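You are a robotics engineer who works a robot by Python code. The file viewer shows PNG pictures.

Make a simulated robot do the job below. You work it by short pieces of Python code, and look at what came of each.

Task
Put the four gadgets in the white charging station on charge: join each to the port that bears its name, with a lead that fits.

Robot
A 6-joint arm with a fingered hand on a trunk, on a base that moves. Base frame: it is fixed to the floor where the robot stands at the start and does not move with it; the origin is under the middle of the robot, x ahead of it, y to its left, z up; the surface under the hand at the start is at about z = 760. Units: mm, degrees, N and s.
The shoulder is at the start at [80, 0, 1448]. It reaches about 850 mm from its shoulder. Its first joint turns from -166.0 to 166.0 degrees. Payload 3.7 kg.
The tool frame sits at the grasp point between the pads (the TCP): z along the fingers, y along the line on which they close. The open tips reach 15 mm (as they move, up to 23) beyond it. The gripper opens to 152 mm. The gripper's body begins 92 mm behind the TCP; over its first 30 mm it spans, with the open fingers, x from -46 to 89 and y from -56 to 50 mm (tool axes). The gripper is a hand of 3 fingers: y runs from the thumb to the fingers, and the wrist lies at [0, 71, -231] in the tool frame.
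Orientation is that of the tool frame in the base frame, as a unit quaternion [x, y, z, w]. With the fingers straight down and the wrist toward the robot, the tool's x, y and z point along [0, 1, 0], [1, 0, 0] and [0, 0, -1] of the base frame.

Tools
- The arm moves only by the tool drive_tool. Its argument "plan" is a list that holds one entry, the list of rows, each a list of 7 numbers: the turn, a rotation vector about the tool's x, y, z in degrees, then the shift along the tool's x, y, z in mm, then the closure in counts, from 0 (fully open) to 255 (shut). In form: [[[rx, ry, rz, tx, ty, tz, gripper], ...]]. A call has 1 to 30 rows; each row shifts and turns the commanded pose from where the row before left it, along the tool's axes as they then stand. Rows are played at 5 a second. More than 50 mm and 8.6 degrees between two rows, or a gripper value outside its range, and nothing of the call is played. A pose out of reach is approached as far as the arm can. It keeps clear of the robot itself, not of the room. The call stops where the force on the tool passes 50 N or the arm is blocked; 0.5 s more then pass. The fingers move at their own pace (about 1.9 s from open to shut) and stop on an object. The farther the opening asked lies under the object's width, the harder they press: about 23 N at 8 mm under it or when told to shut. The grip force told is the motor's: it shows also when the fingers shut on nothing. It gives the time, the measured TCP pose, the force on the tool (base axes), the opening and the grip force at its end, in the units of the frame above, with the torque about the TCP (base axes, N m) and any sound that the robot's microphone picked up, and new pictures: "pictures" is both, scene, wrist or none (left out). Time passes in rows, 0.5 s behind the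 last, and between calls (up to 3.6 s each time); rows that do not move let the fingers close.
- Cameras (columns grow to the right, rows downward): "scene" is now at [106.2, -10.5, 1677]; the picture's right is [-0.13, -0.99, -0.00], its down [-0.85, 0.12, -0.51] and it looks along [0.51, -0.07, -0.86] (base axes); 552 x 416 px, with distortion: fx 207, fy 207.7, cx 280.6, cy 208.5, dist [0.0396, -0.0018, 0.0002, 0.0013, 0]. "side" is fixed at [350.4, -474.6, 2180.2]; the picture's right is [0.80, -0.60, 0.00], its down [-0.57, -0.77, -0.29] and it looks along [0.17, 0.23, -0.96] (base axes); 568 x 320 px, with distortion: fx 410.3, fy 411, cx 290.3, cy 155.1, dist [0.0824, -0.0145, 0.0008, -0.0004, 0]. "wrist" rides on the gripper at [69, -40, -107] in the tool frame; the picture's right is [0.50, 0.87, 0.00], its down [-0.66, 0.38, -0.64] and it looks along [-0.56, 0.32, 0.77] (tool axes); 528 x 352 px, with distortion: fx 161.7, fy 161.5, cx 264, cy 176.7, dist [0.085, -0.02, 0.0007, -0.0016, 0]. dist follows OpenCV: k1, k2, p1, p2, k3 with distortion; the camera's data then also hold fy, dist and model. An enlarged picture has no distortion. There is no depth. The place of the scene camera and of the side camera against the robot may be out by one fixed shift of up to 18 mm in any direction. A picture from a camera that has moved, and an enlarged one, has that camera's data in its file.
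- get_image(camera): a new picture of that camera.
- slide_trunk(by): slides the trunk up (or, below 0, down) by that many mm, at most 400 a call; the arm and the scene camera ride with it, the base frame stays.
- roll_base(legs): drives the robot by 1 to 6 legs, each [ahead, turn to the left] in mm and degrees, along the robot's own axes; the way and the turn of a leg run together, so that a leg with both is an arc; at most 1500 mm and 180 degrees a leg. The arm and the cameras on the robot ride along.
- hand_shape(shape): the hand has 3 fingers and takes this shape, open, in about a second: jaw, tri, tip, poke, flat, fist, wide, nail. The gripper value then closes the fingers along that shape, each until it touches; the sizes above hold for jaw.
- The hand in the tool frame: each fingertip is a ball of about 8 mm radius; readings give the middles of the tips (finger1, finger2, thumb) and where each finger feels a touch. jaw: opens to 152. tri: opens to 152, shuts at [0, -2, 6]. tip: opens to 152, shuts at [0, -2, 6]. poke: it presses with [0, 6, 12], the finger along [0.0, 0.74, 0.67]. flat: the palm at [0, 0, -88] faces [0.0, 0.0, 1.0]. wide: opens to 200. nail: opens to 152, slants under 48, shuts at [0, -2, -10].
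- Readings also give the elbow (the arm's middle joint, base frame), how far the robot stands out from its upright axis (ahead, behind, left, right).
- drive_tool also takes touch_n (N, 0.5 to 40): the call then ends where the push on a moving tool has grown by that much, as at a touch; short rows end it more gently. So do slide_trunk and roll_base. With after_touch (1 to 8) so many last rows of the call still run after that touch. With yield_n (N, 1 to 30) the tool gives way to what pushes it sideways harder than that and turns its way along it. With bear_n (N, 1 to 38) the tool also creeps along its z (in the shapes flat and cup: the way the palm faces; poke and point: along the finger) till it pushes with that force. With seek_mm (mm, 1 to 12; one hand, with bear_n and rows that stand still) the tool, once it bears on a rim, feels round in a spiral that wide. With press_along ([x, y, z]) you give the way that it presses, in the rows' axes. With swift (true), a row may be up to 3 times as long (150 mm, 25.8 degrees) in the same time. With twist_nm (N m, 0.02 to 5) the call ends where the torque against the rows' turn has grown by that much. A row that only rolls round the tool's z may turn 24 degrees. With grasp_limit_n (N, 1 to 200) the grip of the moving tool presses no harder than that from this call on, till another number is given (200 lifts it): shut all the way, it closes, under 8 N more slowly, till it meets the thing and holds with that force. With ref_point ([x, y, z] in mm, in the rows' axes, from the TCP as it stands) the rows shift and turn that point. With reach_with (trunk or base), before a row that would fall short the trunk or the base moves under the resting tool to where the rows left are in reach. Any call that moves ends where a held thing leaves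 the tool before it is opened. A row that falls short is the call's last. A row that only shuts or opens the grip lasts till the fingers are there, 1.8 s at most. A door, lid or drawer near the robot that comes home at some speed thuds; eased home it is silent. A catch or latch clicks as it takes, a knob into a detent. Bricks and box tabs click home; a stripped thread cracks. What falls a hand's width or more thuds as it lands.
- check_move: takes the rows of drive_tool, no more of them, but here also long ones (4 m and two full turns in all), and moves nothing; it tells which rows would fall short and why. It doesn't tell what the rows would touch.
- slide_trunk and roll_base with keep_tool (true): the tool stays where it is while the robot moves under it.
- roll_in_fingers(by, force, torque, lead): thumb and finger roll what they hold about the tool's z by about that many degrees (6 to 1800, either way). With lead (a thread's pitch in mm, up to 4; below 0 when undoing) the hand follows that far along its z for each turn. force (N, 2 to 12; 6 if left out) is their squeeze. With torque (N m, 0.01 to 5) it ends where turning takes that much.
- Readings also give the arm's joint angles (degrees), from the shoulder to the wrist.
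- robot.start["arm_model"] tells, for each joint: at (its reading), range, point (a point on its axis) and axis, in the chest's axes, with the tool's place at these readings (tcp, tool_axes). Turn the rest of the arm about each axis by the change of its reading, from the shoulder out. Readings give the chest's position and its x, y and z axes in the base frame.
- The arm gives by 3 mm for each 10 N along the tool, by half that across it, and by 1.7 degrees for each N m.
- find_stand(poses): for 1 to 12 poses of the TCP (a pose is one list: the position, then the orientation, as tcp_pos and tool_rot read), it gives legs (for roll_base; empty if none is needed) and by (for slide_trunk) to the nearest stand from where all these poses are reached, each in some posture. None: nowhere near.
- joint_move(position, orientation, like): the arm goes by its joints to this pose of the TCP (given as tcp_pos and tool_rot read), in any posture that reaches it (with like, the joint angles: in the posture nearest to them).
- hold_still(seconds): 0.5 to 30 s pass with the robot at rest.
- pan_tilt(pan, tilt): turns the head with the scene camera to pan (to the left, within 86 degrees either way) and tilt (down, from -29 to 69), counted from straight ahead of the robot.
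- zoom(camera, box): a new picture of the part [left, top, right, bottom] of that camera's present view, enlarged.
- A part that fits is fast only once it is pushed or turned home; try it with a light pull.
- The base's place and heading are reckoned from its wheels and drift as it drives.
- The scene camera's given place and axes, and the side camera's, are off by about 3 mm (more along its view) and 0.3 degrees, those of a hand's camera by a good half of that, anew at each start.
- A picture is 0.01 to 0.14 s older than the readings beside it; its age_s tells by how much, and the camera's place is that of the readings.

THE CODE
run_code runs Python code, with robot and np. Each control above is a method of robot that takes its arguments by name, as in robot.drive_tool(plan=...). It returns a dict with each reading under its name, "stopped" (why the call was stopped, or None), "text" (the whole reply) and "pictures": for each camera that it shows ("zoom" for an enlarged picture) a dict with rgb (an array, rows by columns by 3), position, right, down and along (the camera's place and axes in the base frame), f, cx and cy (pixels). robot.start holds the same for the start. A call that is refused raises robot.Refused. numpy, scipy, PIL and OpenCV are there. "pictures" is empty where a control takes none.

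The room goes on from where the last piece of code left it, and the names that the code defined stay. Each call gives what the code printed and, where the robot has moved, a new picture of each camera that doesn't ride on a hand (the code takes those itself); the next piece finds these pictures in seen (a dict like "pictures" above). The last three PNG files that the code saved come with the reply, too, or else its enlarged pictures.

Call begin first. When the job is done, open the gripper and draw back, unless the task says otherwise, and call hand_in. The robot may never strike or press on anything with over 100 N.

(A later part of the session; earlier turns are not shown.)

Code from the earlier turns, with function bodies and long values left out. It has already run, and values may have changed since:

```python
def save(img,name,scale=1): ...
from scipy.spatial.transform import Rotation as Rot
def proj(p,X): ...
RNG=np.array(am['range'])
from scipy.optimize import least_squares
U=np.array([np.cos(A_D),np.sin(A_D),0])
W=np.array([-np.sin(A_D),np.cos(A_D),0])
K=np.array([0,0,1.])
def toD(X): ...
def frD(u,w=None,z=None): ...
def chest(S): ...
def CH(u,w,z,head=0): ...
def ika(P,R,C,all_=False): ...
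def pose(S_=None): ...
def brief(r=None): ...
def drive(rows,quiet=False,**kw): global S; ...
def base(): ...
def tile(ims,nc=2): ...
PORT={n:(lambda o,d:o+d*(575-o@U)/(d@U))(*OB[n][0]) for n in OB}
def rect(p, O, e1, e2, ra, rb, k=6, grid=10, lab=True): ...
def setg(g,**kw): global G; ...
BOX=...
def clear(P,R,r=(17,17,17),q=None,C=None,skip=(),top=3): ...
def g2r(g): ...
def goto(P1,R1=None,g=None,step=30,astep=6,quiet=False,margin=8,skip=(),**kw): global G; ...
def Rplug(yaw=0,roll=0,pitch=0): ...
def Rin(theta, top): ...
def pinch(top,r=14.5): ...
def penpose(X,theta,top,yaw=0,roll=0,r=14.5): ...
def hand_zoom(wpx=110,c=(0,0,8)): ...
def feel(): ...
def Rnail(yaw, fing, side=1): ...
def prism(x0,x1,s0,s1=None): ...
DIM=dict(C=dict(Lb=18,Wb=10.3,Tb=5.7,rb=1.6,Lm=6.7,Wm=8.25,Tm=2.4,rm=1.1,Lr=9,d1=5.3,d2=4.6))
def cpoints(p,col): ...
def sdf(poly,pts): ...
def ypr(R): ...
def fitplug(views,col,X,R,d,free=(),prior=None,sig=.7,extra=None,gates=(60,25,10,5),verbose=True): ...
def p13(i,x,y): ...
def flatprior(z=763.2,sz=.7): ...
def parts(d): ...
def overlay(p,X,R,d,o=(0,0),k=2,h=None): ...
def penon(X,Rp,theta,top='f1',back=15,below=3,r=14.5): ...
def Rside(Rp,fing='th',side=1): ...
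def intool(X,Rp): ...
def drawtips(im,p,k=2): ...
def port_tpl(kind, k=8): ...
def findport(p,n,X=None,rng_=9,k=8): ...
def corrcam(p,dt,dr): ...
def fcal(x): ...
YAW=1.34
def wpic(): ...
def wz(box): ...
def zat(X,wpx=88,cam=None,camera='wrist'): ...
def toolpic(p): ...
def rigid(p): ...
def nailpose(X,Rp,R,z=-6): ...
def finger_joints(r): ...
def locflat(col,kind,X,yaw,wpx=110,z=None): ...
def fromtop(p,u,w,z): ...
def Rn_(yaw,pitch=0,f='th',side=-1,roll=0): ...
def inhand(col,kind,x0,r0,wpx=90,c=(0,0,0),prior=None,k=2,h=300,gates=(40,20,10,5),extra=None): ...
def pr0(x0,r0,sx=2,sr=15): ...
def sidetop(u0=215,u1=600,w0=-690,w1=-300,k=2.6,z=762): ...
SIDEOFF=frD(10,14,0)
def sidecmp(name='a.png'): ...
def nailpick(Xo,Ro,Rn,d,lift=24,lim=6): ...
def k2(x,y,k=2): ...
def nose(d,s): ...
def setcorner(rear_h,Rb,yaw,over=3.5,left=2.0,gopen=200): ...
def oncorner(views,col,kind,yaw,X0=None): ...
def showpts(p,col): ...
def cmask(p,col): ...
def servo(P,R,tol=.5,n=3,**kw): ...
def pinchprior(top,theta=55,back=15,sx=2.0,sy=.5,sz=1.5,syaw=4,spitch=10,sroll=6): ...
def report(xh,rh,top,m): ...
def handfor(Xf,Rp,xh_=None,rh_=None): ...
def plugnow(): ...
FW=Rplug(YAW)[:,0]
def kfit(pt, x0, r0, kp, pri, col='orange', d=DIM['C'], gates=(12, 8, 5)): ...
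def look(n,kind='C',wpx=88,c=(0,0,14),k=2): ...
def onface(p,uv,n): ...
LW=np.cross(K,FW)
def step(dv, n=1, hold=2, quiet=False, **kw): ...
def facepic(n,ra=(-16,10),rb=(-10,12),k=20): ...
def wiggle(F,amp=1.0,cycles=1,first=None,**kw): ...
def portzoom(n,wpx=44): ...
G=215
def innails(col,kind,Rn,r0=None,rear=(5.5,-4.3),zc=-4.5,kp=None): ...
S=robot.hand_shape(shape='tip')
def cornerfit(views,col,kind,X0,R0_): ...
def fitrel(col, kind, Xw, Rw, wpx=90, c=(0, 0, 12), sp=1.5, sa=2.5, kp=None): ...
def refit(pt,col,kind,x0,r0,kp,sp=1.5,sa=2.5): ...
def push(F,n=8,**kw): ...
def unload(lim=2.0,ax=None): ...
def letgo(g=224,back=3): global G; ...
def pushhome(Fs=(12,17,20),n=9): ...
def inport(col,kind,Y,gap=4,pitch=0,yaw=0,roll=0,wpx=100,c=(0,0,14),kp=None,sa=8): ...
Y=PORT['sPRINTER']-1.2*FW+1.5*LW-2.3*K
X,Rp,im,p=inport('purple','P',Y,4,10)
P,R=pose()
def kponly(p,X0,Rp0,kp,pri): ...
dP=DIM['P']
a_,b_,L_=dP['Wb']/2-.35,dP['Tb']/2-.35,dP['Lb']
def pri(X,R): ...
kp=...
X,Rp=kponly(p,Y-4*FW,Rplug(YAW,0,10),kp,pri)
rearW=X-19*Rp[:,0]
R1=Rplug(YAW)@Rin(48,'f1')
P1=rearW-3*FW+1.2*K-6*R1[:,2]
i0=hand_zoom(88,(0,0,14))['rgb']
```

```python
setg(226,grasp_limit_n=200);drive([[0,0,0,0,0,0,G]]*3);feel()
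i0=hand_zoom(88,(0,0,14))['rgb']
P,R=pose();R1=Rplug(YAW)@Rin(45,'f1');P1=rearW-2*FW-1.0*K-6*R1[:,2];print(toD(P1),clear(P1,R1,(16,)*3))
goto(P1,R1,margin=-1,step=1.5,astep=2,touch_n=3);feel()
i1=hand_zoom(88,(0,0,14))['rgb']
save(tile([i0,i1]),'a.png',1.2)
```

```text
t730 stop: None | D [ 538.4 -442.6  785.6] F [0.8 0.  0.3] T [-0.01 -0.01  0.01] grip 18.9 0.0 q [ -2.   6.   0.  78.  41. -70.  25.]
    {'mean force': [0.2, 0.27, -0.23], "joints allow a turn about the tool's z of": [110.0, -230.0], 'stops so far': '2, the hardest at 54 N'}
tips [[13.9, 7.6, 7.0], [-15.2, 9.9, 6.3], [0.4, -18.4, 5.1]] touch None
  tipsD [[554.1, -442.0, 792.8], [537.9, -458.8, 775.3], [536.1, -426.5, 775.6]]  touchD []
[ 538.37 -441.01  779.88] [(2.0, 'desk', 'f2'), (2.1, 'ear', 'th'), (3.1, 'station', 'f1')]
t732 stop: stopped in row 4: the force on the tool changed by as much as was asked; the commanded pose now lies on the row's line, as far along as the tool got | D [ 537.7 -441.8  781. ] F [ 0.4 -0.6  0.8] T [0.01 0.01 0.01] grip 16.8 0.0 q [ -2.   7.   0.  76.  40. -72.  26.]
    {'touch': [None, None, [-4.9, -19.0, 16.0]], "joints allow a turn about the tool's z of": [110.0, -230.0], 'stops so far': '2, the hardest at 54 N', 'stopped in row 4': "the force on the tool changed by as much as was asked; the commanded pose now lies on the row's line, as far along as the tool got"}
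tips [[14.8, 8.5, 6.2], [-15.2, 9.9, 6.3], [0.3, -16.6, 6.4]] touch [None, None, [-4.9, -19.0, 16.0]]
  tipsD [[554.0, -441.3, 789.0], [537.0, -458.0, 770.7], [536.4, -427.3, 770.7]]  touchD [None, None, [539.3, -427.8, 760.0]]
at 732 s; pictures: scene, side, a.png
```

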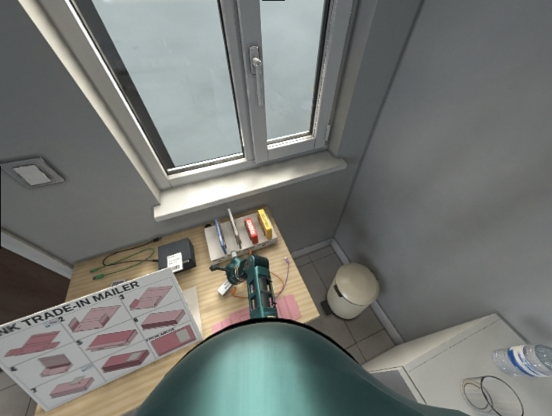

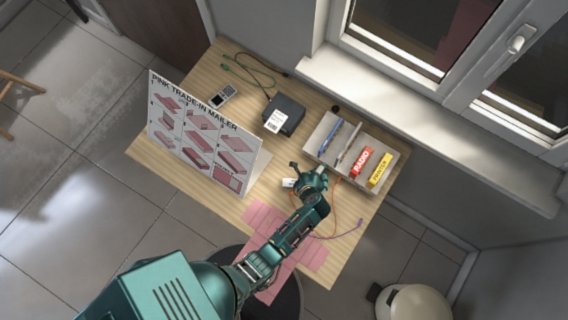

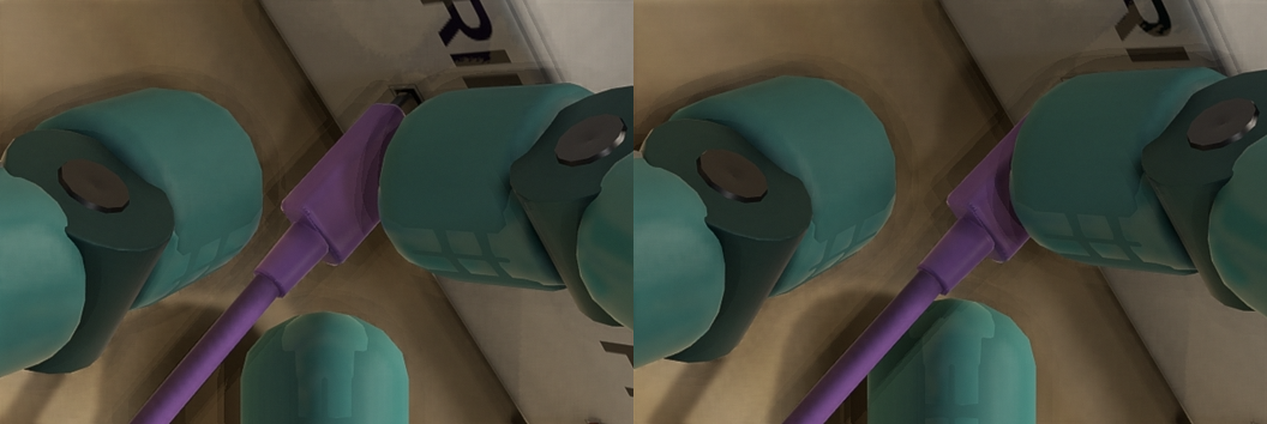

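```python
R1=Rplug(YAW)@Rin(60,'f1');P1=frD(543.8,-441.4,785.3);print(clear(P1,R1,(16,)*3))
P,R=pose();step(3*K,2,0,True)
goto(P1,R1,margin=-3,step=1.5,astep=2.5,touch_n=3);feel()
i0=hand_zoom(88,(0,0,14))['rgb']
setg(246,grasp_limit_n=12);drive([[0,0,0,0,0,0,G]]*7);feel()
save(tile([i0,hand_zoom(88,(0,0,14))['rgb']]),'a.png',1.2)
```

```text
[(0.0, 'station', 'f1'), (0.4, 'ear', 'th'), (7.4, 'desk', 'f2')]
t734 stop: None | D [ 543.6 -440.   784.5] F [ 0.6 -0.   0.3] T [0.03 0.02 0.02] grip 16.9 0.1 q [ -1.   3.   0.  73.  50. -59.  10.]
    {"joints allow a turn about the tool's z of": [100.0, -220.0], 'stops so far': '2, the hardest at 54 N'}
tips [[14.8, 8.5, 6.2], [-15.2, 9.9, 6.3], [-0.1, -16.8, 7.0]] touch None
  tipsD [[557.6, -439.8, 796.1], [545.2, -456.1, 774.1], [545.0, -425.4, 773.7]]  touchD []
t737 stop: None | D [ 543.8 -440.2  784.3] F [ 1.8 -0.6  0.4] T [-0.06 -0.01  0.01] grip 11.5 8.7 q [ -1.   3.   0.  73.  50. -59.  10.]
    {'mean force': [1.12, -0.04, 0.29], 'touch': [[1.0, 1.8, 9.1], [-7.7, 3.5, 5.2], [-1.3, -6.1, 4.3]], "joints allow a turn about the tool's z of": [100.0, -220.0], 'stops so far': '2, the hardest at 54 N'}
tips [[4.7, 3.3, 2.6], [-11.7, 6.6, 4.7], [-0.1, -10.9, 4.6]] touch [[1.0, 1.8, 9.1], [-7.7, 3.5, 5.2], [-1.3, -6.1, 4.3]]
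  tipsD [[549.0, -440.6, 787.9], [544.7, -451.7, 776.0], [544.8, -430.8, 777.2]]  touchD [[552.6, -441.1, 781.2], [546.0, -447.0, 777.4], [545.3, -435.5, 778.5]]
at 737 s; pictures: scene, side, a.png
```

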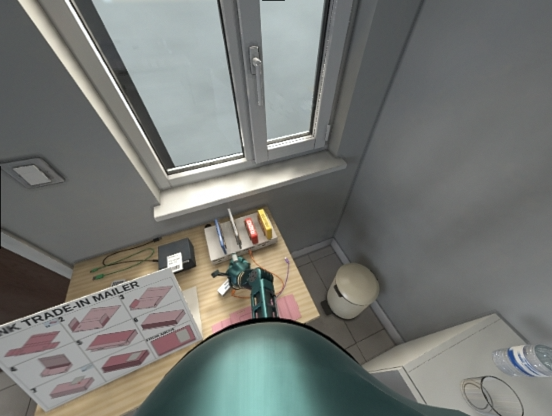

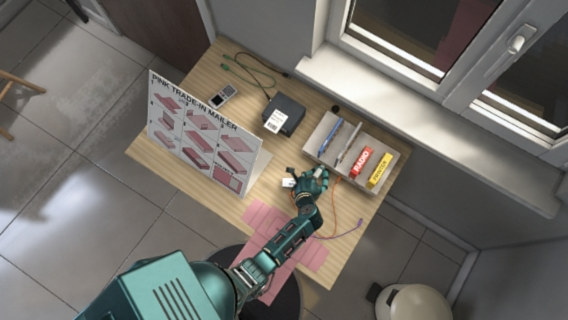

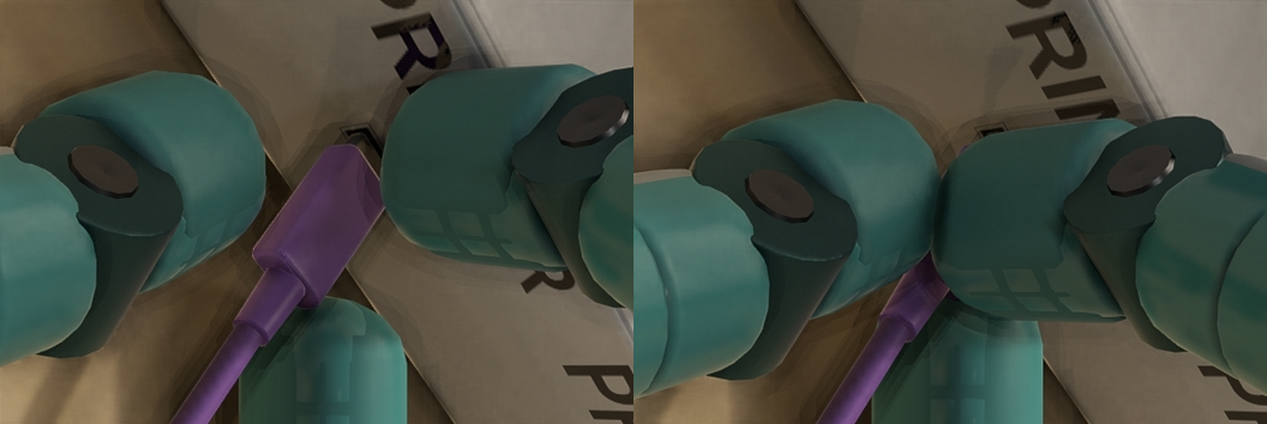

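```python
step(1.2*K,1,2,True)
setg(250,grasp_limit_n=22);drive([[0,0,0,0,0,0,G]]*3);feel()
ims=[hand_zoom(88,(0,0,14))['rgb']]
for F in (13,18,21):
    h=push(F,8);ims.append(hand_zoom(88,(0,0,14))['rgb']);feel()
    if h: break
save(tile(ims),'a.png',1.2)
```

```text
t740 stop: None | D [ 543.9 -439.7  786.6] F [3.  1.  2.1] T [ 0.01 -0.13  0.04] grip 11.0 21.8 q [ -1.   3.   0.  74.  50. -59.  10.]
    {'mean force': [2.39, 1.77, 2.57], 'touch': [[-1.2, 1.6, 9.6], [-8.0, 2.7, 5.1], [-2.8, -6.9, 5.1]], "joints allow a turn about the tool's z of": [100.0, -220.0], 'stops so far': '2, the hardest at 54 N'}
tips [[2.8, 2.2, 0.5], [-11.7, 6.6, 4.7], [-0.2, -10.3, 5.4]] touch [[-1.2, 1.6, 9.6], [-8.0, 2.7, 5.1], [-2.8, -6.9, 5.1]]
  tipsD [[546.1, -440.2, 789.4], [544.8, -451.2, 778.3], [545.7, -430.8, 779.3]]  touchD [[552.1, -441.5, 781.6], [545.7, -446.0, 779.2], [545.3, -435.1, 779.0]]
push 13 moved [ 6.5  1.1 -0.1] u 550.4 F [-12.   -2.6   7.7] T [-0.02  0.11 -0.04]   
tips [[-0.5, -0.2, 0.2], [-9.0, 4.7, 4.3], [0.3, -9.3, 4.7]] touch [None, [-8.3, 1.0, 6.2], [-2.0, -6.2, 6.2]]
  tipsD [[550.3, -438.6, 785.9], [551.5, -447.0, 779.6], [552.0, -430.2, 780.4]]  touchD [None, [552.4, -443.4, 777.6], [553.1, -434.0, 779.2]]
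push 18 moved [ 0.3 -1.6  1.3] u 550.7 F [-17.5  -2.5   8.5] T [-0.05  0.17 -0.04]   
tips [[-0.5, -0.2, 0.2], [-9.4, 5.1, 3.8], [0.1, -7.8, 3.1]] touch [None, [-7.8, 1.6, 6.9], [-1.9, -5.7, 5.7]]
  tipsD [[550.6, -440.2, 787.2], [551.3, -449.2, 781.0], [551.3, -433.3, 783.0]]  touchD [None, [553.7, -445.3, 779.1], [553.2, -436.0, 781.0]]
push 21 moved [ 1.8 -0.5 -1.5] u 552.6 F [-22.7  -3.3  10.2] T [-0.07  0.23 -0.06]   
tips [[-0.5, -0.2, 0.2], [-9.4, 5.1, 3.8], [0.1, -7.8, 3.1]] touch [None, [-8.2, 0.0, 7.1], [-1.9, -5.5, 6.3]]
  tipsD [[552.5, -440.6, 785.7], [553.2, -449.6, 779.5], [553.1, -433.7, 781.5]]  touchD [None, [555.1, -444.5, 776.5], [555.6, -436.6, 779.3]]
at 745 s; pictures: scene, side, a.png
```

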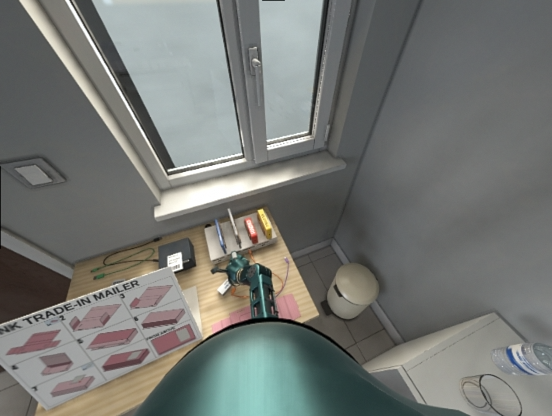

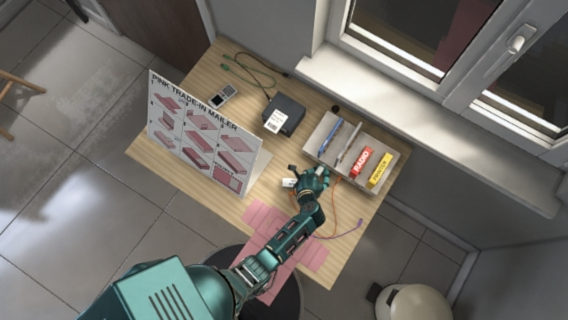

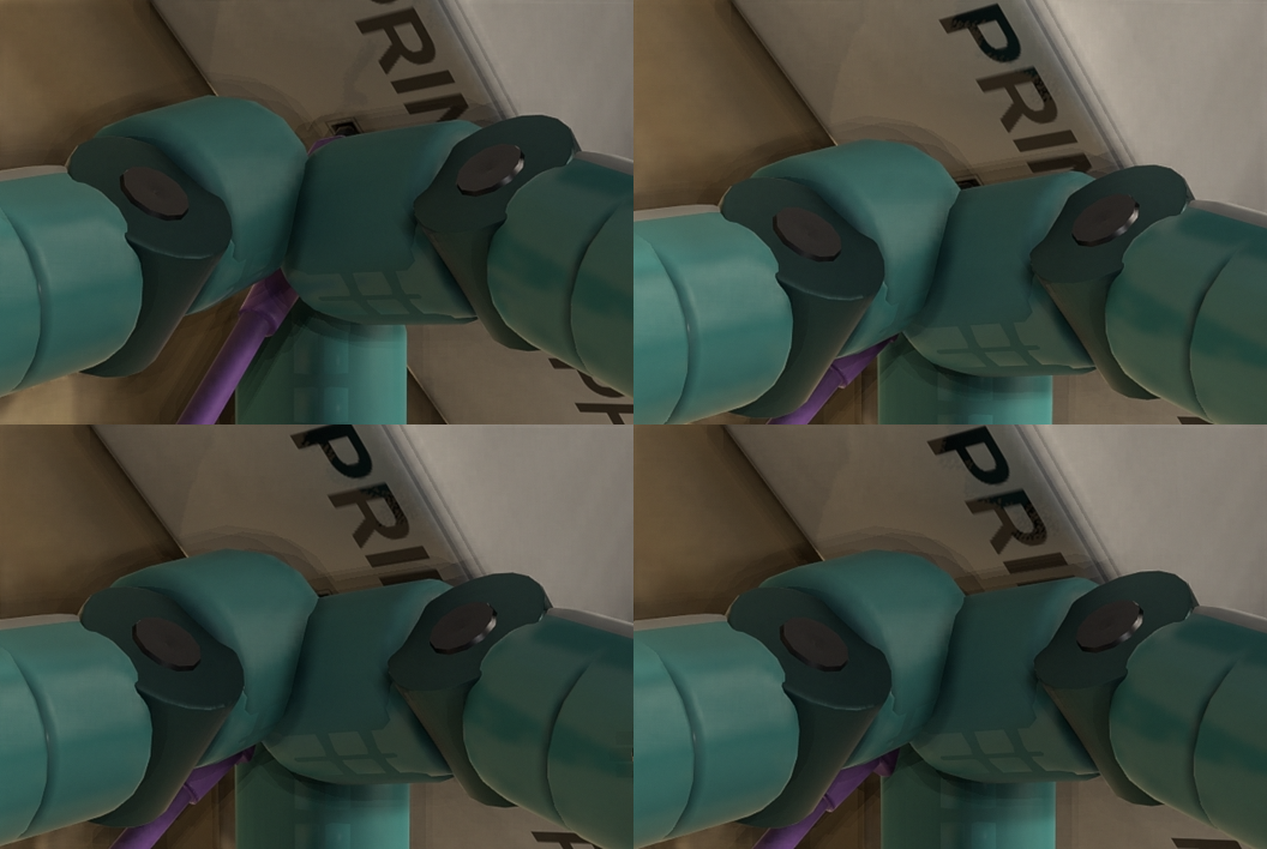

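```python
step(-5*FW+2*K,2,2,True);brief()
unload()
step(-2*FW+1*K,2,1,True)
letgo(226,4)
pz,im=facepic('sPRINTER',(-14,14),(-12,8),24);save(hand_zoom(100,(0,0,14))['rgb'],'a.png',2);save(im,'b.png')
```

```text
t746 stop: None | D [ 553.6 -439.7  788. ] F [-12.5  -2.2   5.6] T [-0.05  0.17 -0.02] grip 11.6 21.7 q [ -1.   5.   0.  72.  48. -59.  11.]
    {'mean force': [-10.88, -6.61, 6.46], 'touch': [None, [-7.9, 1.2, 7.8], [-2.2, -5.5, 6.1]], "joints allow a turn about the tool's z of": [100.0, -220.0], 'stops so far': '2, the hardest at 54 N'}
F [-0.7 -0.9  2.4]
F [1.9 0.8 2.1]
t752 stop: None | D [ 545.2 -440.2  789.1] F [-2.   0.  -0.5] T [-0.03  0.    0.04] grip 18.1 0.1 q [ -1.   3.   0.  74.  49. -60.  11.]
    {'mean force': [-1.52, -0.65, -0.44], 'touch': [[18.1, 10.8, 13.3], None, None], "joints allow a turn about the tool's z of": [100.0, -220.0], 'stops so far': '2, the hardest at 54 N'}
tips [[14.4, 8.8, 6.6], [-14.9, 8.7, 4.9], [0.0, -16.5, 6.7]] touch [[18.1, 10.8, 13.3], None, None]
  tipsD [[559.5, -440.4, 800.3], [545.4, -455.1, 779.2], [546.5, -425.8, 778.7]]  touchD [[567.4, -440.1, 800.5], None, None]
cam own - rigid [ 2.26 -0.86  0.92]
at 752 s; pictures: scene, side, a.png, b.png
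```

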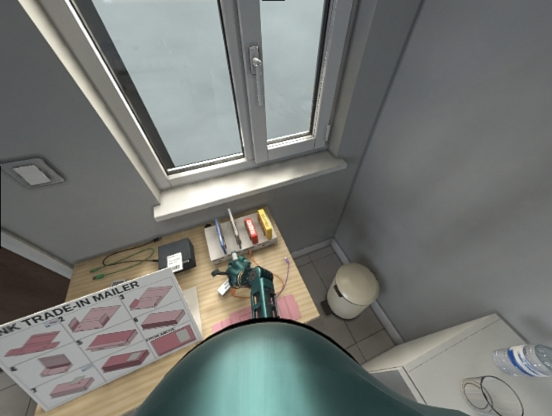

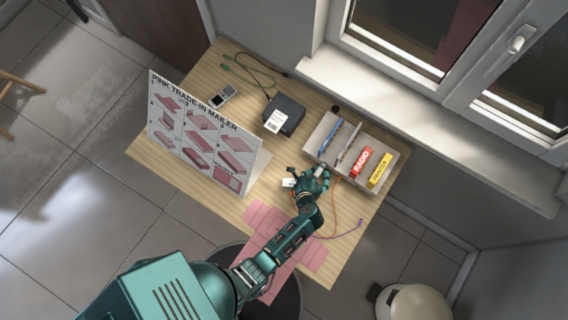

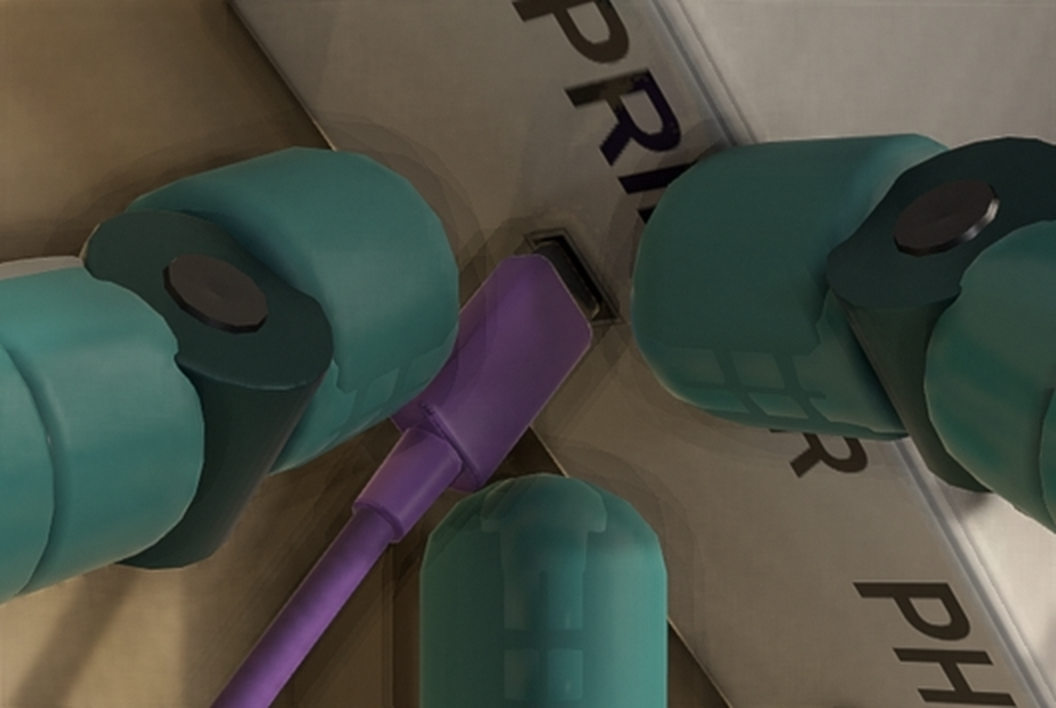

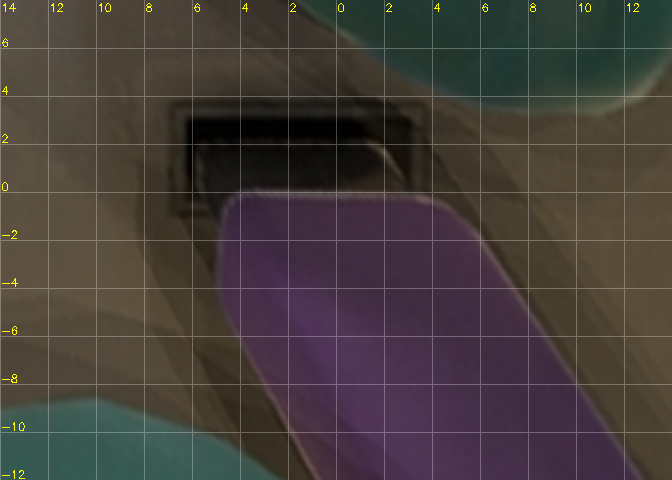

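```python
step(-2.5*FW,2,0,True)
R1=Rplug(YAW)@Rin(59,'f1');P1=frD(543.8,-441.0,782.3);print(clear(P1,R1,(15,)*3))
goto(P1,R1,g=230,margin=-5,step=1.5,astep=2.5,touch_n=3);feel()
i0=hand_zoom(88,(0,0,14))['rgb']
setg(243,grasp_limit_n=8);drive([[0,0,0,0,0,0,G]]*9);feel()
i1=hand_zoom(88,(0,0,14))['rgb']
save(tile([i0,i1]),'a.png',1.2)
```

```text
[(-1.4, 'ear', 'th'), (0.3, 'station', 'f1'), (4.8, 'desk', 'f2')]
t755 stop: stopped in row 6: the force on the tool changed by as much as was asked; the commanded pose now lies on the row's line, as far along as the tool got | D [ 544.1 -441.5  782.8] F [-0.5  0.1  1. ] T [ 0.03 -0.   -0.01] grip 14.6 0.0 q [ -0.   3.   0.  73.  49. -59.  10.]
    {'touch': [None, None, [-9.3, -52.0, -49.4]], "joints allow a turn about the tool's z of": [100.0, -220.0], 'stops so far': '2, the hardest at 54 N', 'stopped in row 6': "the force on the tool changed by as much as was asked; the commanded pose now lies on the row's line, as far along as the tool got"}
tips [[13.0, 8.1, 6.1], [-14.0, 8.1, 5.5], [1.0, -16.0, 5.9]] touch [None, None, [-9.3, -52.0, -49.4]]
  tipsD [[557.2, -441.8, 792.9], [545.1, -455.4, 773.0], [545.3, -427.1, 773.7]]  touchD [None, None, [483.4, -402.4, 778.8]]
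t758 stop: None | D [ 542.7 -441.6  785. ] F [-0.8 -0.7  0.2] T [ 0.01 -0.   -0.03] grip 12.0 6.2 q [ -0.   3.   0.  73.  49. -59.   9.]
    {'mean force': [-0.51, -0.49, 0.17], 'touch': [[1.6, 0.5, 6.9], [-5.8, 3.5, 5.8], [-1.0, -6.6, 6.4]], "joints allow a turn about the tool's z of": [100.0, -220.0], 'stops so far': '2, the hardest at 54 N'}
tips [[7.7, 4.6, 2.7], [-10.5, 5.7, 4.5], [-0.4, -11.9, 4.6]] touch [[1.6, 0.5, 6.9], [-5.8, 3.5, 5.8], [-1.0, -6.6, 6.4]]
  tipsD [[549.6, -441.6, 791.4], [543.6, -451.7, 777.3], [543.2, -431.5, 777.3]]  touchD [[549.5, -441.1, 782.9], [546.2, -447.4, 779.2], [546.0, -436.3, 778.2]]
at 758 s; pictures: scene, side, a.png
```

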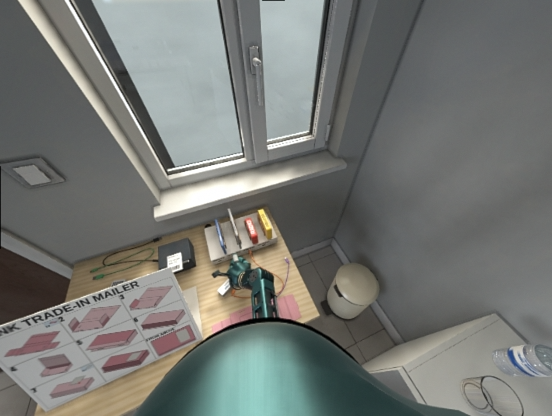

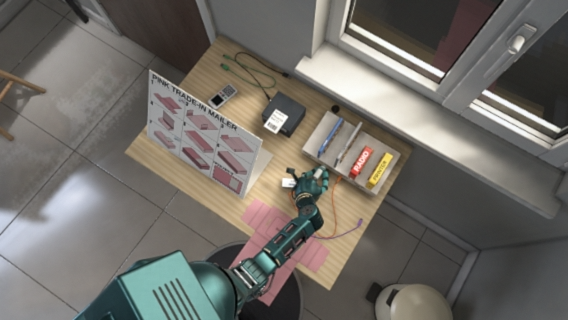

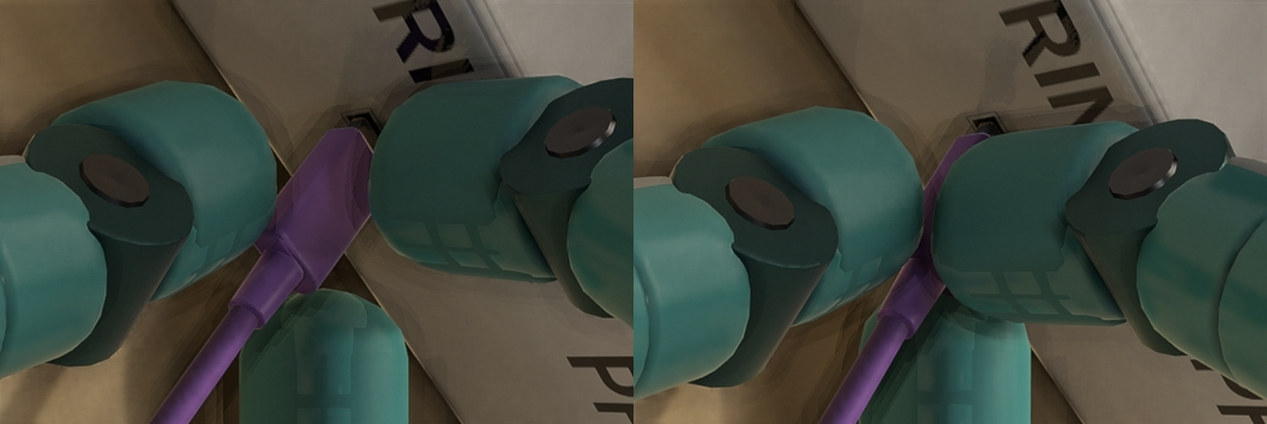

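```python
step(2.0*K,2,2,True)
setg(246,grasp_limit_n=14);drive([[0,0,0,0,0,0,G]]*3);feel()
ims=[hand_zoom(88,(0,0,14))['rgb']]
for F in (10,15,19):
    h=push(F,7);ims.append(hand_zoom(88,(0,0,14))['rgb']);feel()
    if h or S['touch'][0] is None or abs(S['wrist_force'][2])>4: break
save(tile(ims),'a.png',1.2)
```

```text
t762 stop: None | D [ 541.9 -442.6  785.7] F [-1.9 -0.7 -0.4] T [-0.02 -0.03  0.01] grip 12.2 10.3 q [ -0.   3.   0.  74.  49. -60.  10.]
    {'mean force': [-1.32, -1.07, -0.22], 'touch': [[1.2, 0.3, 5.9], [-6.9, 2.9, 5.7], [-0.9, -6.2, 4.7]], "joints allow a turn about the tool's z of": [100.0, -220.0], 'stops so far': '2, the hardest at 54 N'}
tips [[5.5, 3.1, 3.2], [-10.5, 5.7, 4.5], [-0.4, -11.9, 4.6]] touch [[1.2, 0.3, 5.9], [-6.9, 2.9, 5.7], [-0.9, -6.2, 4.7]]
  tipsD [[547.9, -442.4, 789.5], [542.8, -452.7, 778.0], [542.4, -432.5, 778.0]]  touchD [[547.6, -442.1, 783.7], [544.7, -448.5, 778.9], [543.9, -437.6, 780.0]]
push 10 moved [2.7 1.9 1. ] u 544.6 F [-10.8  -1.5   2.9] T [-0.02  0.01  0.01]   
tips [[4.8, 3.0, 1.3], [-10.5, 5.7, 4.5], [0.3, -10.4, 4.7]] touch [[2.1, 0.6, 9.4], [-6.7, 1.8, 4.0], [-1.3, -6.1, 4.3]]
  tipsD [[548.6, -440.7, 790.9], [545.5, -450.7, 779.0], [545.9, -431.4, 780.1]]  touchD [[553.7, -439.9, 783.8], [545.6, -445.4, 780.4], [546.0, -435.9, 780.9]]
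push 15 moved [ 2.7 -1.4  1.4] u 547.3 F [-13.1  -0.5   2.7] T [-0.03  0.    0.05] HEARD snap 
tips [[4.8, 3.0, 1.3], [-10.6, 6.4, 4.8], [0.3, -10.4, 4.7]] touch [[1.7, 0.8, 8.8], [-7.1, 2.3, 4.3], [-0.6, -6.2, 4.1]]
  tipsD [[551.3, -442.0, 792.3], [548.6, -452.7, 780.5], [548.6, -432.7, 781.5]]  touchD [[555.8, -441.5, 785.2], [548.5, -447.4, 781.6], [548.8, -436.8, 782.9]]
at 765 s; pictures: scene, side, a.png
```

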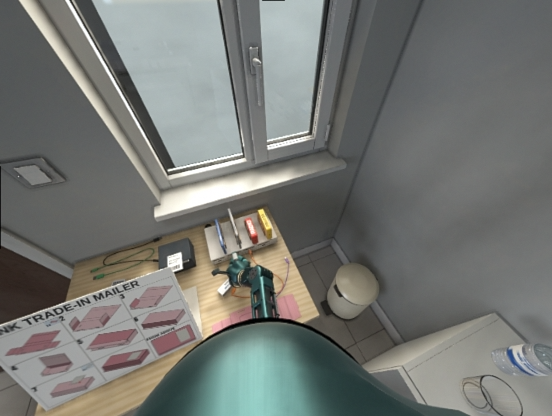

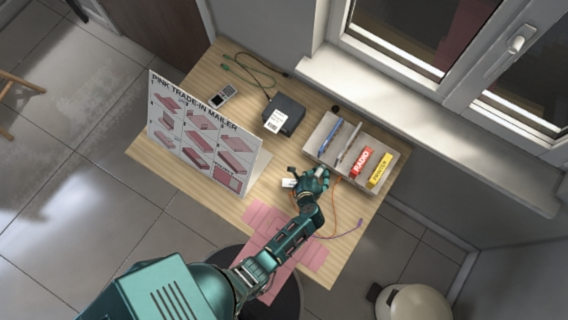

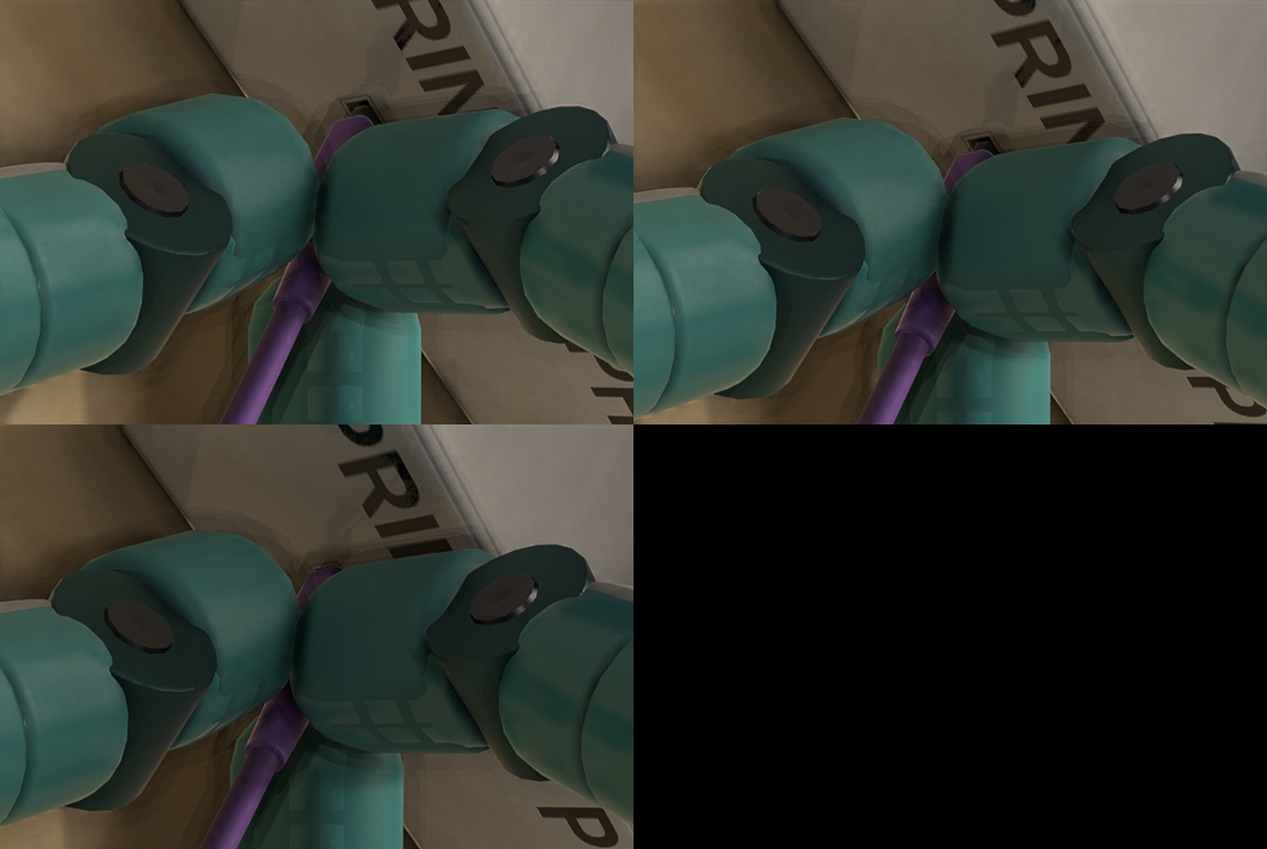

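```python
letgo(228,4)
pz,im=facepic('sPRINTER',(-14,14),(-12,8),24);save(im,'b.png')
P,R=pose();goto(P-6*FW+6*K,R,margin=-2,step=3,quiet=True,touch_n=5)
P,R=pose();goto(P-20*FW+40*K,R,g=215,step=10,margin=-2,quiet=True,touch_n=6)
BOX['p1']=([536,-448,775],[568,-436,784])
P1,R1=penpose(frD(470,-450,900),45,'f1',0,r=22)
goto(P1,R1)
save(wpic()['rgb'],'a.png',2)
```

```text
F [-1.9  0.1 -0.4]
t772 stop: None | D [ 541.2 -442.   785.2] F [-0.3 -0.5  0. ] T [ 0.03  0.01 -0.02] grip 16.0 0.1 q [ -0.   3.   0.  74.  49. -60.  10.]
    {'mean force': [-0.16, 0.1, -0.02], "joints allow a turn about the tool's z of": [100.0, -220.0], 'stops so far': '2, the hardest at 54 N'}
tips [[14.4, 8.1, 6.5], [-13.4, 8.1, 5.8], [0.1, -15.5, 6.5]] touch None
  tipsD [[555.2, -441.5, 796.1], [542.6, -455.6, 775.7], [542.5, -428.4, 775.4]]  touchD []
cam own - rigid [1.76 0.2  1.39]
t776 stop: None | D [ 475.5 -449.9  913.3] F [-0.4  0.3 -0.2] T [0.01 0.01 0.03] grip 24.0 0.0 q [  1.  -2.   0. 117.  38. -99.  45.]
    {"joints allow a turn about the tool's z of": [100.0, -230.0], 'stops so far': '2, the hardest at 54 N'}
at 776 s; pictures: scene, side, b.png, a.png
```

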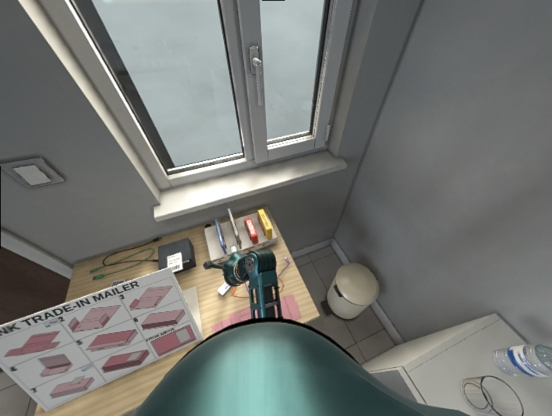

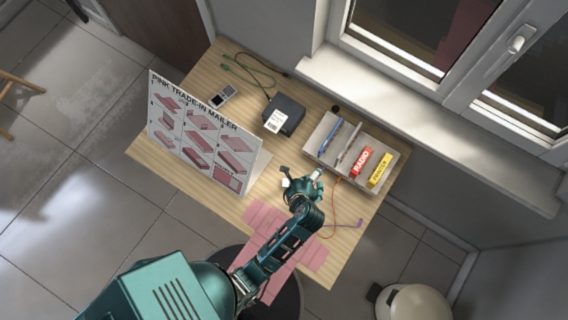

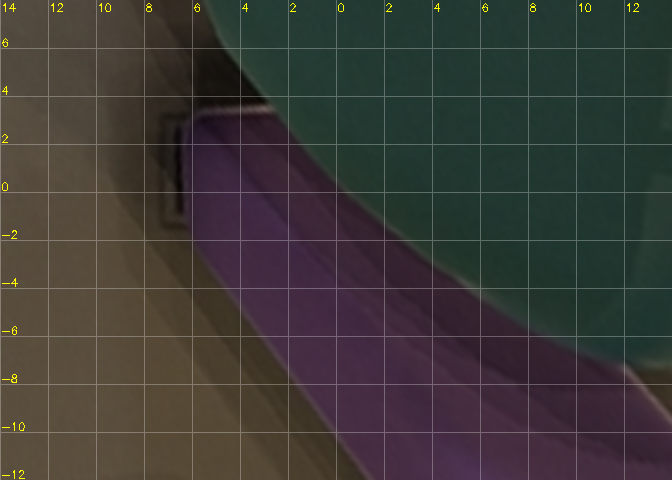

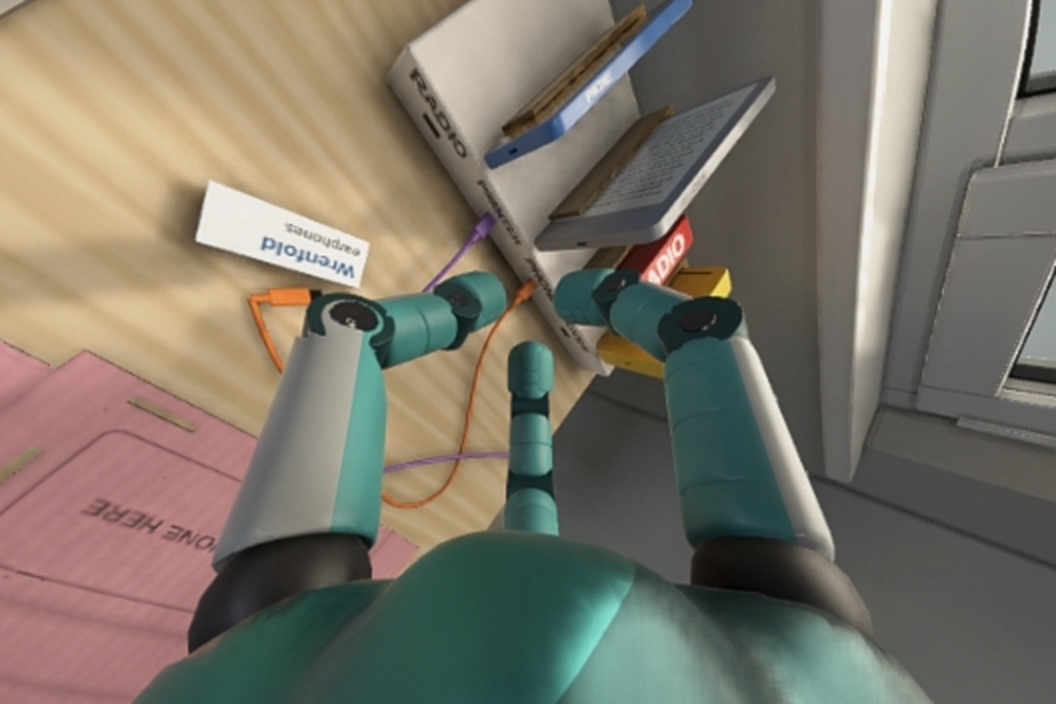

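```python
a=robot.zoom(camera='side',box=[170,20,330,150])['pictures']['zoom'];a=dict(a);a['position']=a['position']+SIDEOFF
save(rect(a,frD(0,0,762),-W,U,(-200,340),(430,830),2.2,20),'a.png');save(a['rgb'],'b.png',1.6);base();print(SIDEOFF,toD(SIDEOFF))
print(S['trunk travel left (down, up)'],RNG)
```

```text
base D [ -10. -438.] head D -11.2 chest [  -9. -435. 1366.] out [512.0, 268.0, 304.0, 304.0]
[ 4.52 16.6   0.  ] [10. 14.  0.]
[-726.0, 114.0] [[-164.  164.]
 [ -66.  124.]
 [   0.    0.]
 [   2.  147.]
 [-164.  164.]
 [-115.   55.]
 [-172.  172.]]
at 776 s; pictures: a.png, b.png
```

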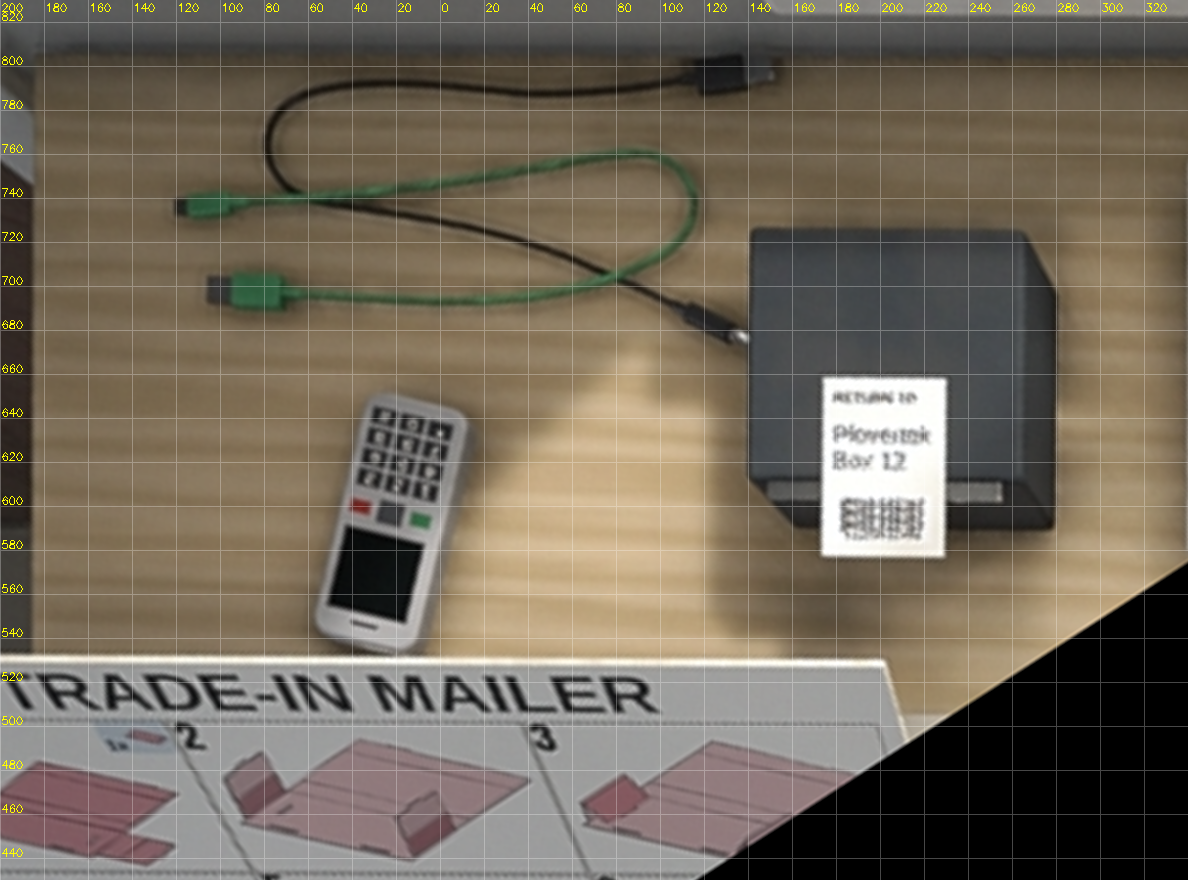

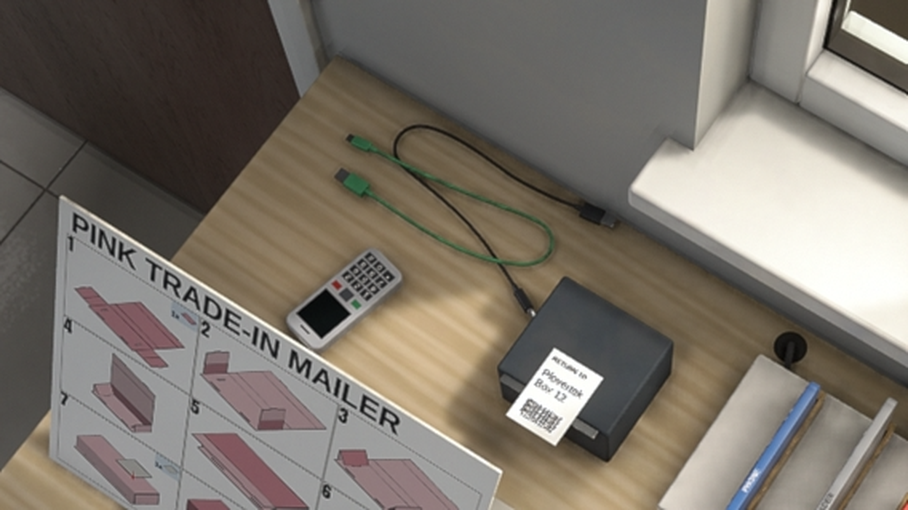

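```python
BOX['lp']=([560,-290,760],[700,-160,838]);BOX['mobile']=([530,-12,760],[648,56,778]);BOX['wall']=([800,-1300,0],[900,600,2500])
def best(P,R,C,skip=('desk',),r=(22,22,22)):
    o=[(min(m,clear(P,R,r,q,C,skip)[0][0]),round(m),clear(P,R,r,q,C,skip)[0],q.round()) for q,m in ika(P,R,C)]
    return max(o,key=lambda x:x[0]) if o else (-99,)
res=[]
for u in (60,110,160):
  for w in (-260,-220,-180):
    dl=min(np.hypot(u-295,w+641),np.hypot(u-290,w-115))
    if dl<340: continue
    for h in (0,20,40):
      for z in (1200,1260,1320,1380):
        C=CH(u,w,z,h);b=max([(best(frD(697,83,760),Rnail(90,f,s),C),f,s) for f in ('th',) for s in (1,-1)],key=lambda x:x[0][0])
        if b[0][0]>0: res.append((b[0][0],u,w,h,z,round(dl),b))
for r_ in sorted(res,key=lambda x:-x[0])[:14]: print(r_)
```

```text
(12.2, 110, -180, 0, 1320, 346, ((12.2, 15, (12.2, 'sign', 'arm'), array([ -31.,   50.,    0.,   17.,  -34.,  -36., -127.])), 'th', -1))
(np.float64(3.6667180683900096), 110, -260, 20, 1260, 416, ((np.float64(3.6667180683900096), 4, (17.1, 'sign', 'arm'), array([ -16.,   61.,    0.,    6.,  -37.,  -39., -121.])), 'th', -1))
at 776 s; pictures: none, as the robot has not moved
```

```python
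res=[]
for u in (120,150,180,210):
  for w in (-235,-215):
    dl=min(np.hypot(u-295,w+641),np.hypot(u-290,w-115))
    for h in (0,15):
      for z in (1290,1310,1330,1350,1370,1390):
        C=CH(u,w,z,h);b=max([(best(frD(697,83,760),Rnail(90,f,s),C),f,s) for f,s in (('th',-1),('f1',1),('f2',1))],key=lambda x:x[0][0])
        if b[0][0]>10: res.append((round(float(b[0][0])),u,w,h,z,round(dl),b[0][1:],b[1:]))
for r_ in sorted(res,key=lambda x:-x[0])[:22]: print(r_)
```

```text
(18, 180, -235, 0, 1350, 367, (24, (17.8, 'mobile', 'f1'), array([ -41.,   42.,    0.,   26.,  -39.,  -42., -116.])), ('th', -1))
(18, 180, -215, 0, 1370, 348, (19, (17.8, 'mobile', 'f1'), array([ -39.,   42.,    0.,   21.,  -42.,  -38., -113.])), ('th', -1))
(18, 210, -235, 0, 1370, 359, (31, (17.8, 'mobile', 'f1'), array([ -43.,   36.,    0.,   33.,  -39.,  -45., -114.])), ('th', -1))
(18, 210, -235, 15, 1390, 359, (26, (17.8, 'mobile', 'f1'), array([ -26.,   36.,    0.,   28.,  -42.,  -40., -112.])), ('th', -1))
(18, 210, -215, 0, 1390, 340, (28, (17.8, 'mobile', 'f1'), array([ -42.,   36.,    0.,   30.,  -41.,  -41., -112.])), ('th', -1))
(15, 150, -215, 15, 1350, 358, (22, (15.1, 'sign', 'arm'), array([ -20.,   43.,    0.,   24.,  -36.,  -38., -122.])), ('th', -1))
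(15, 180, -215, 15, 1290, 348, (17, (15.3, 'sign', 'arm'), array([-25.,  52.,   0.,  19., -40., -82., -70.])), ('f1', 1))
(14, 210, -215, 15, 1390, 340, (37, (14.2, 'sign', 'arm'), array([ -24.,   31.,    0.,   39.,  -37.,  -43., -119.])), ('th', -1))
(10, 180, -215, 15, 1370, 348, (32, (10.4, 'sign', 'arm'), array([ -22.,   36.,    0.,   34.,  -36.,  -42., -122.])), ('th', -1))
at 776 s; pictures: none, as the robot has not moved
```

```python
Cn=chest(S)
def Cz(z): 
    c=Cn[0].copy();c[2]=z;return c,Cn[1]
for z in (1200,1250,1300,1365,1420):
    print('chest',z)
    for yaw in (45,55,65,75):
        P_,R_=penpose(frD(455,-417,782),60,'th',yaw);b=best(P_,R_,Cz(z),('ear','desk'),(22,22,22));print('   corner yaw',yaw,b[1:])
    for n in ('gPRINTER','gREADER','gPHONE'):
        P_,R_=penpose(PORT[n]-15*FW,62,'th',YAW,-90);b=best(P_,R_,Cz(z),(),(12,12,12));print('   ',n,b[1:])
```

```text
chest 1200
   corner yaw 45 (39, (61.0, 'p1', 'f1'), array([ 20.,  -7.,   0., 102.,  99., -76.,  93.]))
   corner yaw 55 (28, (58.8, 'p1', 'f1'), array([ 21.,  -0.,   0.,  95., 100., -87.,  94.]))
   corner yaw 65 (18, (52.9, 'o1', 'f1'), array([ 21.,   7.,   0.,  87., 100., -97.,  95.]))
   corner yaw 75 (9, (44.3, 'o1', 'f1'), array([  20.,   14.,    0.,   77.,  101., -106.,   94.]))
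    gPRINTER (48, (-3.9, 'printer', 'th'), array([ 12.,  -5.,   0.,  99.,  84., -37.,   7.]))
    gREADER (41, (0.9, 'reader', 'th'), array([-17.,  -9.,   0., 106.,  45., -11.,  45.]))
    gPHONE (22, (0.9, 'phone', 'th'), array([-32.,  -6.,   0., 100., -61.,  -8., 150.]))
chest 1250
   corner yaw 45 (37, (61.0, 'p1', 'f1'), array([ 20.,  -6.,   0.,  90., 102., -78.,  82.]))
   corner yaw 55 (26, (58.8, 'p1', 'f1'), array([ 21.,   1.,   0.,  83., 100., -89.,  83.]))
   corner yaw 65 (16, (52.9, 'o1', 'f1'), array([ 21.,   8.,   0.,  73.,  99., -99.,  83.]))
   corner yaw 75 (7, (44.3, 'o1', 'f1'), array([  20.,   16.,    0.,   62.,   97., -108.,   81.]))
    gPRINTER (60, (-3.9, 'printer', 'th'), array([ 12.,  -3.,   0.,  87.,  99., -37., -11.]))
    gREADER (50, (0.9, 'reader', 'th'), array([-17.,  -8.,   0.,  95., 114.,  -8., -24.]))
    gPHONE (29, (0.9, 'phone', 'th'), array([ -32.,   -5.,    0.,   88., -135.,  -10., -135.]))
chest 1300
   corner yaw 45 (35, (61.0, 'p1', 'f1'), array([ 20.,  -3.,   0.,  76., 104., -80.,  70.]))
   corner yaw 55 (24, (58.8, 'p1', 'f1'), array([ 21.,   4.,   0.,  67., 100., -91.,  71.]))
   corner yaw 65 (15, (52.9, 'o1', 'f1'), array([  21.,   12.,    0.,   56.,   97., -100.,   70.]))
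   corner yaw 75 (6, (44.3, 'o1', 'f1'), array([  20.,   23.,    0.,   40.,   92., -109.,   64.]))
    gPRINTER (51, (-3.9, 'printer', 'th'), array([ 12.,  -0.,   0.,  71., 113., -40., -30.]))
    gREADER (12, (0.9, 'reader', 'th'), array([-17.,  -5.,   0.,  81., 152., -16., -63.]))
    gPHONE (5, (0.9, 'phone', 'th'), array([ -32.,   -2.,    0.,   73., -159.,  -20., -110.]))
chest 1365
   corner yaw 45 (30, (61.0, 'p1', 'f1'), array([ 20.,   5.,   0.,  49., 106., -85.,  52.]))
   corner yaw 55 (20, (58.8, 'p1', 'f1'), array([ 21.,  15.,   0.,  33.,  99., -95.,  49.]))
   corner yaw 65 ()
   corner yaw 75 ()
    gPRINTER (34, (-3.9, 'printer', 'th'), array([ 12.,   9.,   0.,  42., 130., -51., -54.]))
    gREADER (22, (0.9, 'reader', 'th'), array([-17.,   1.,   0.,  57., -14.,  33., 102.]))
    gPHONE (16, (0.9, 'phone', 'th'), array([-32.,   7.,   0.,  44.,  11.,  39.,  81.]))
chest 1420
   corner yaw 45 ()
   corner yaw 55 ()
   corner yaw 65 ()
   corner yaw 75 ()
    gPRINTER ()
    gREADER ()
    gPHONE ()
at 776 s; pictures: none, as the robot has not moved
```

```python
save(sidetop(),'a.png')
Rn=Rn_(-20,0);print(best(frD(450,-640,765),Rn,Cn),best(frD(450,-640,765),Rn_(-50,0),Cn))
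```

```text
(np.float64(29.236239587361396), 29, (49.8, 'station', 'f2'), array([  6.,  24.,   0.,  58., -40., -86., -82.])) (np.float64(17.876646723689518), 18, (54.1, 'station', 'f2'), array([  7.,  33.,   0.,  42., -33., -97., -56.]))
at 776 s; pictures: a.png
```

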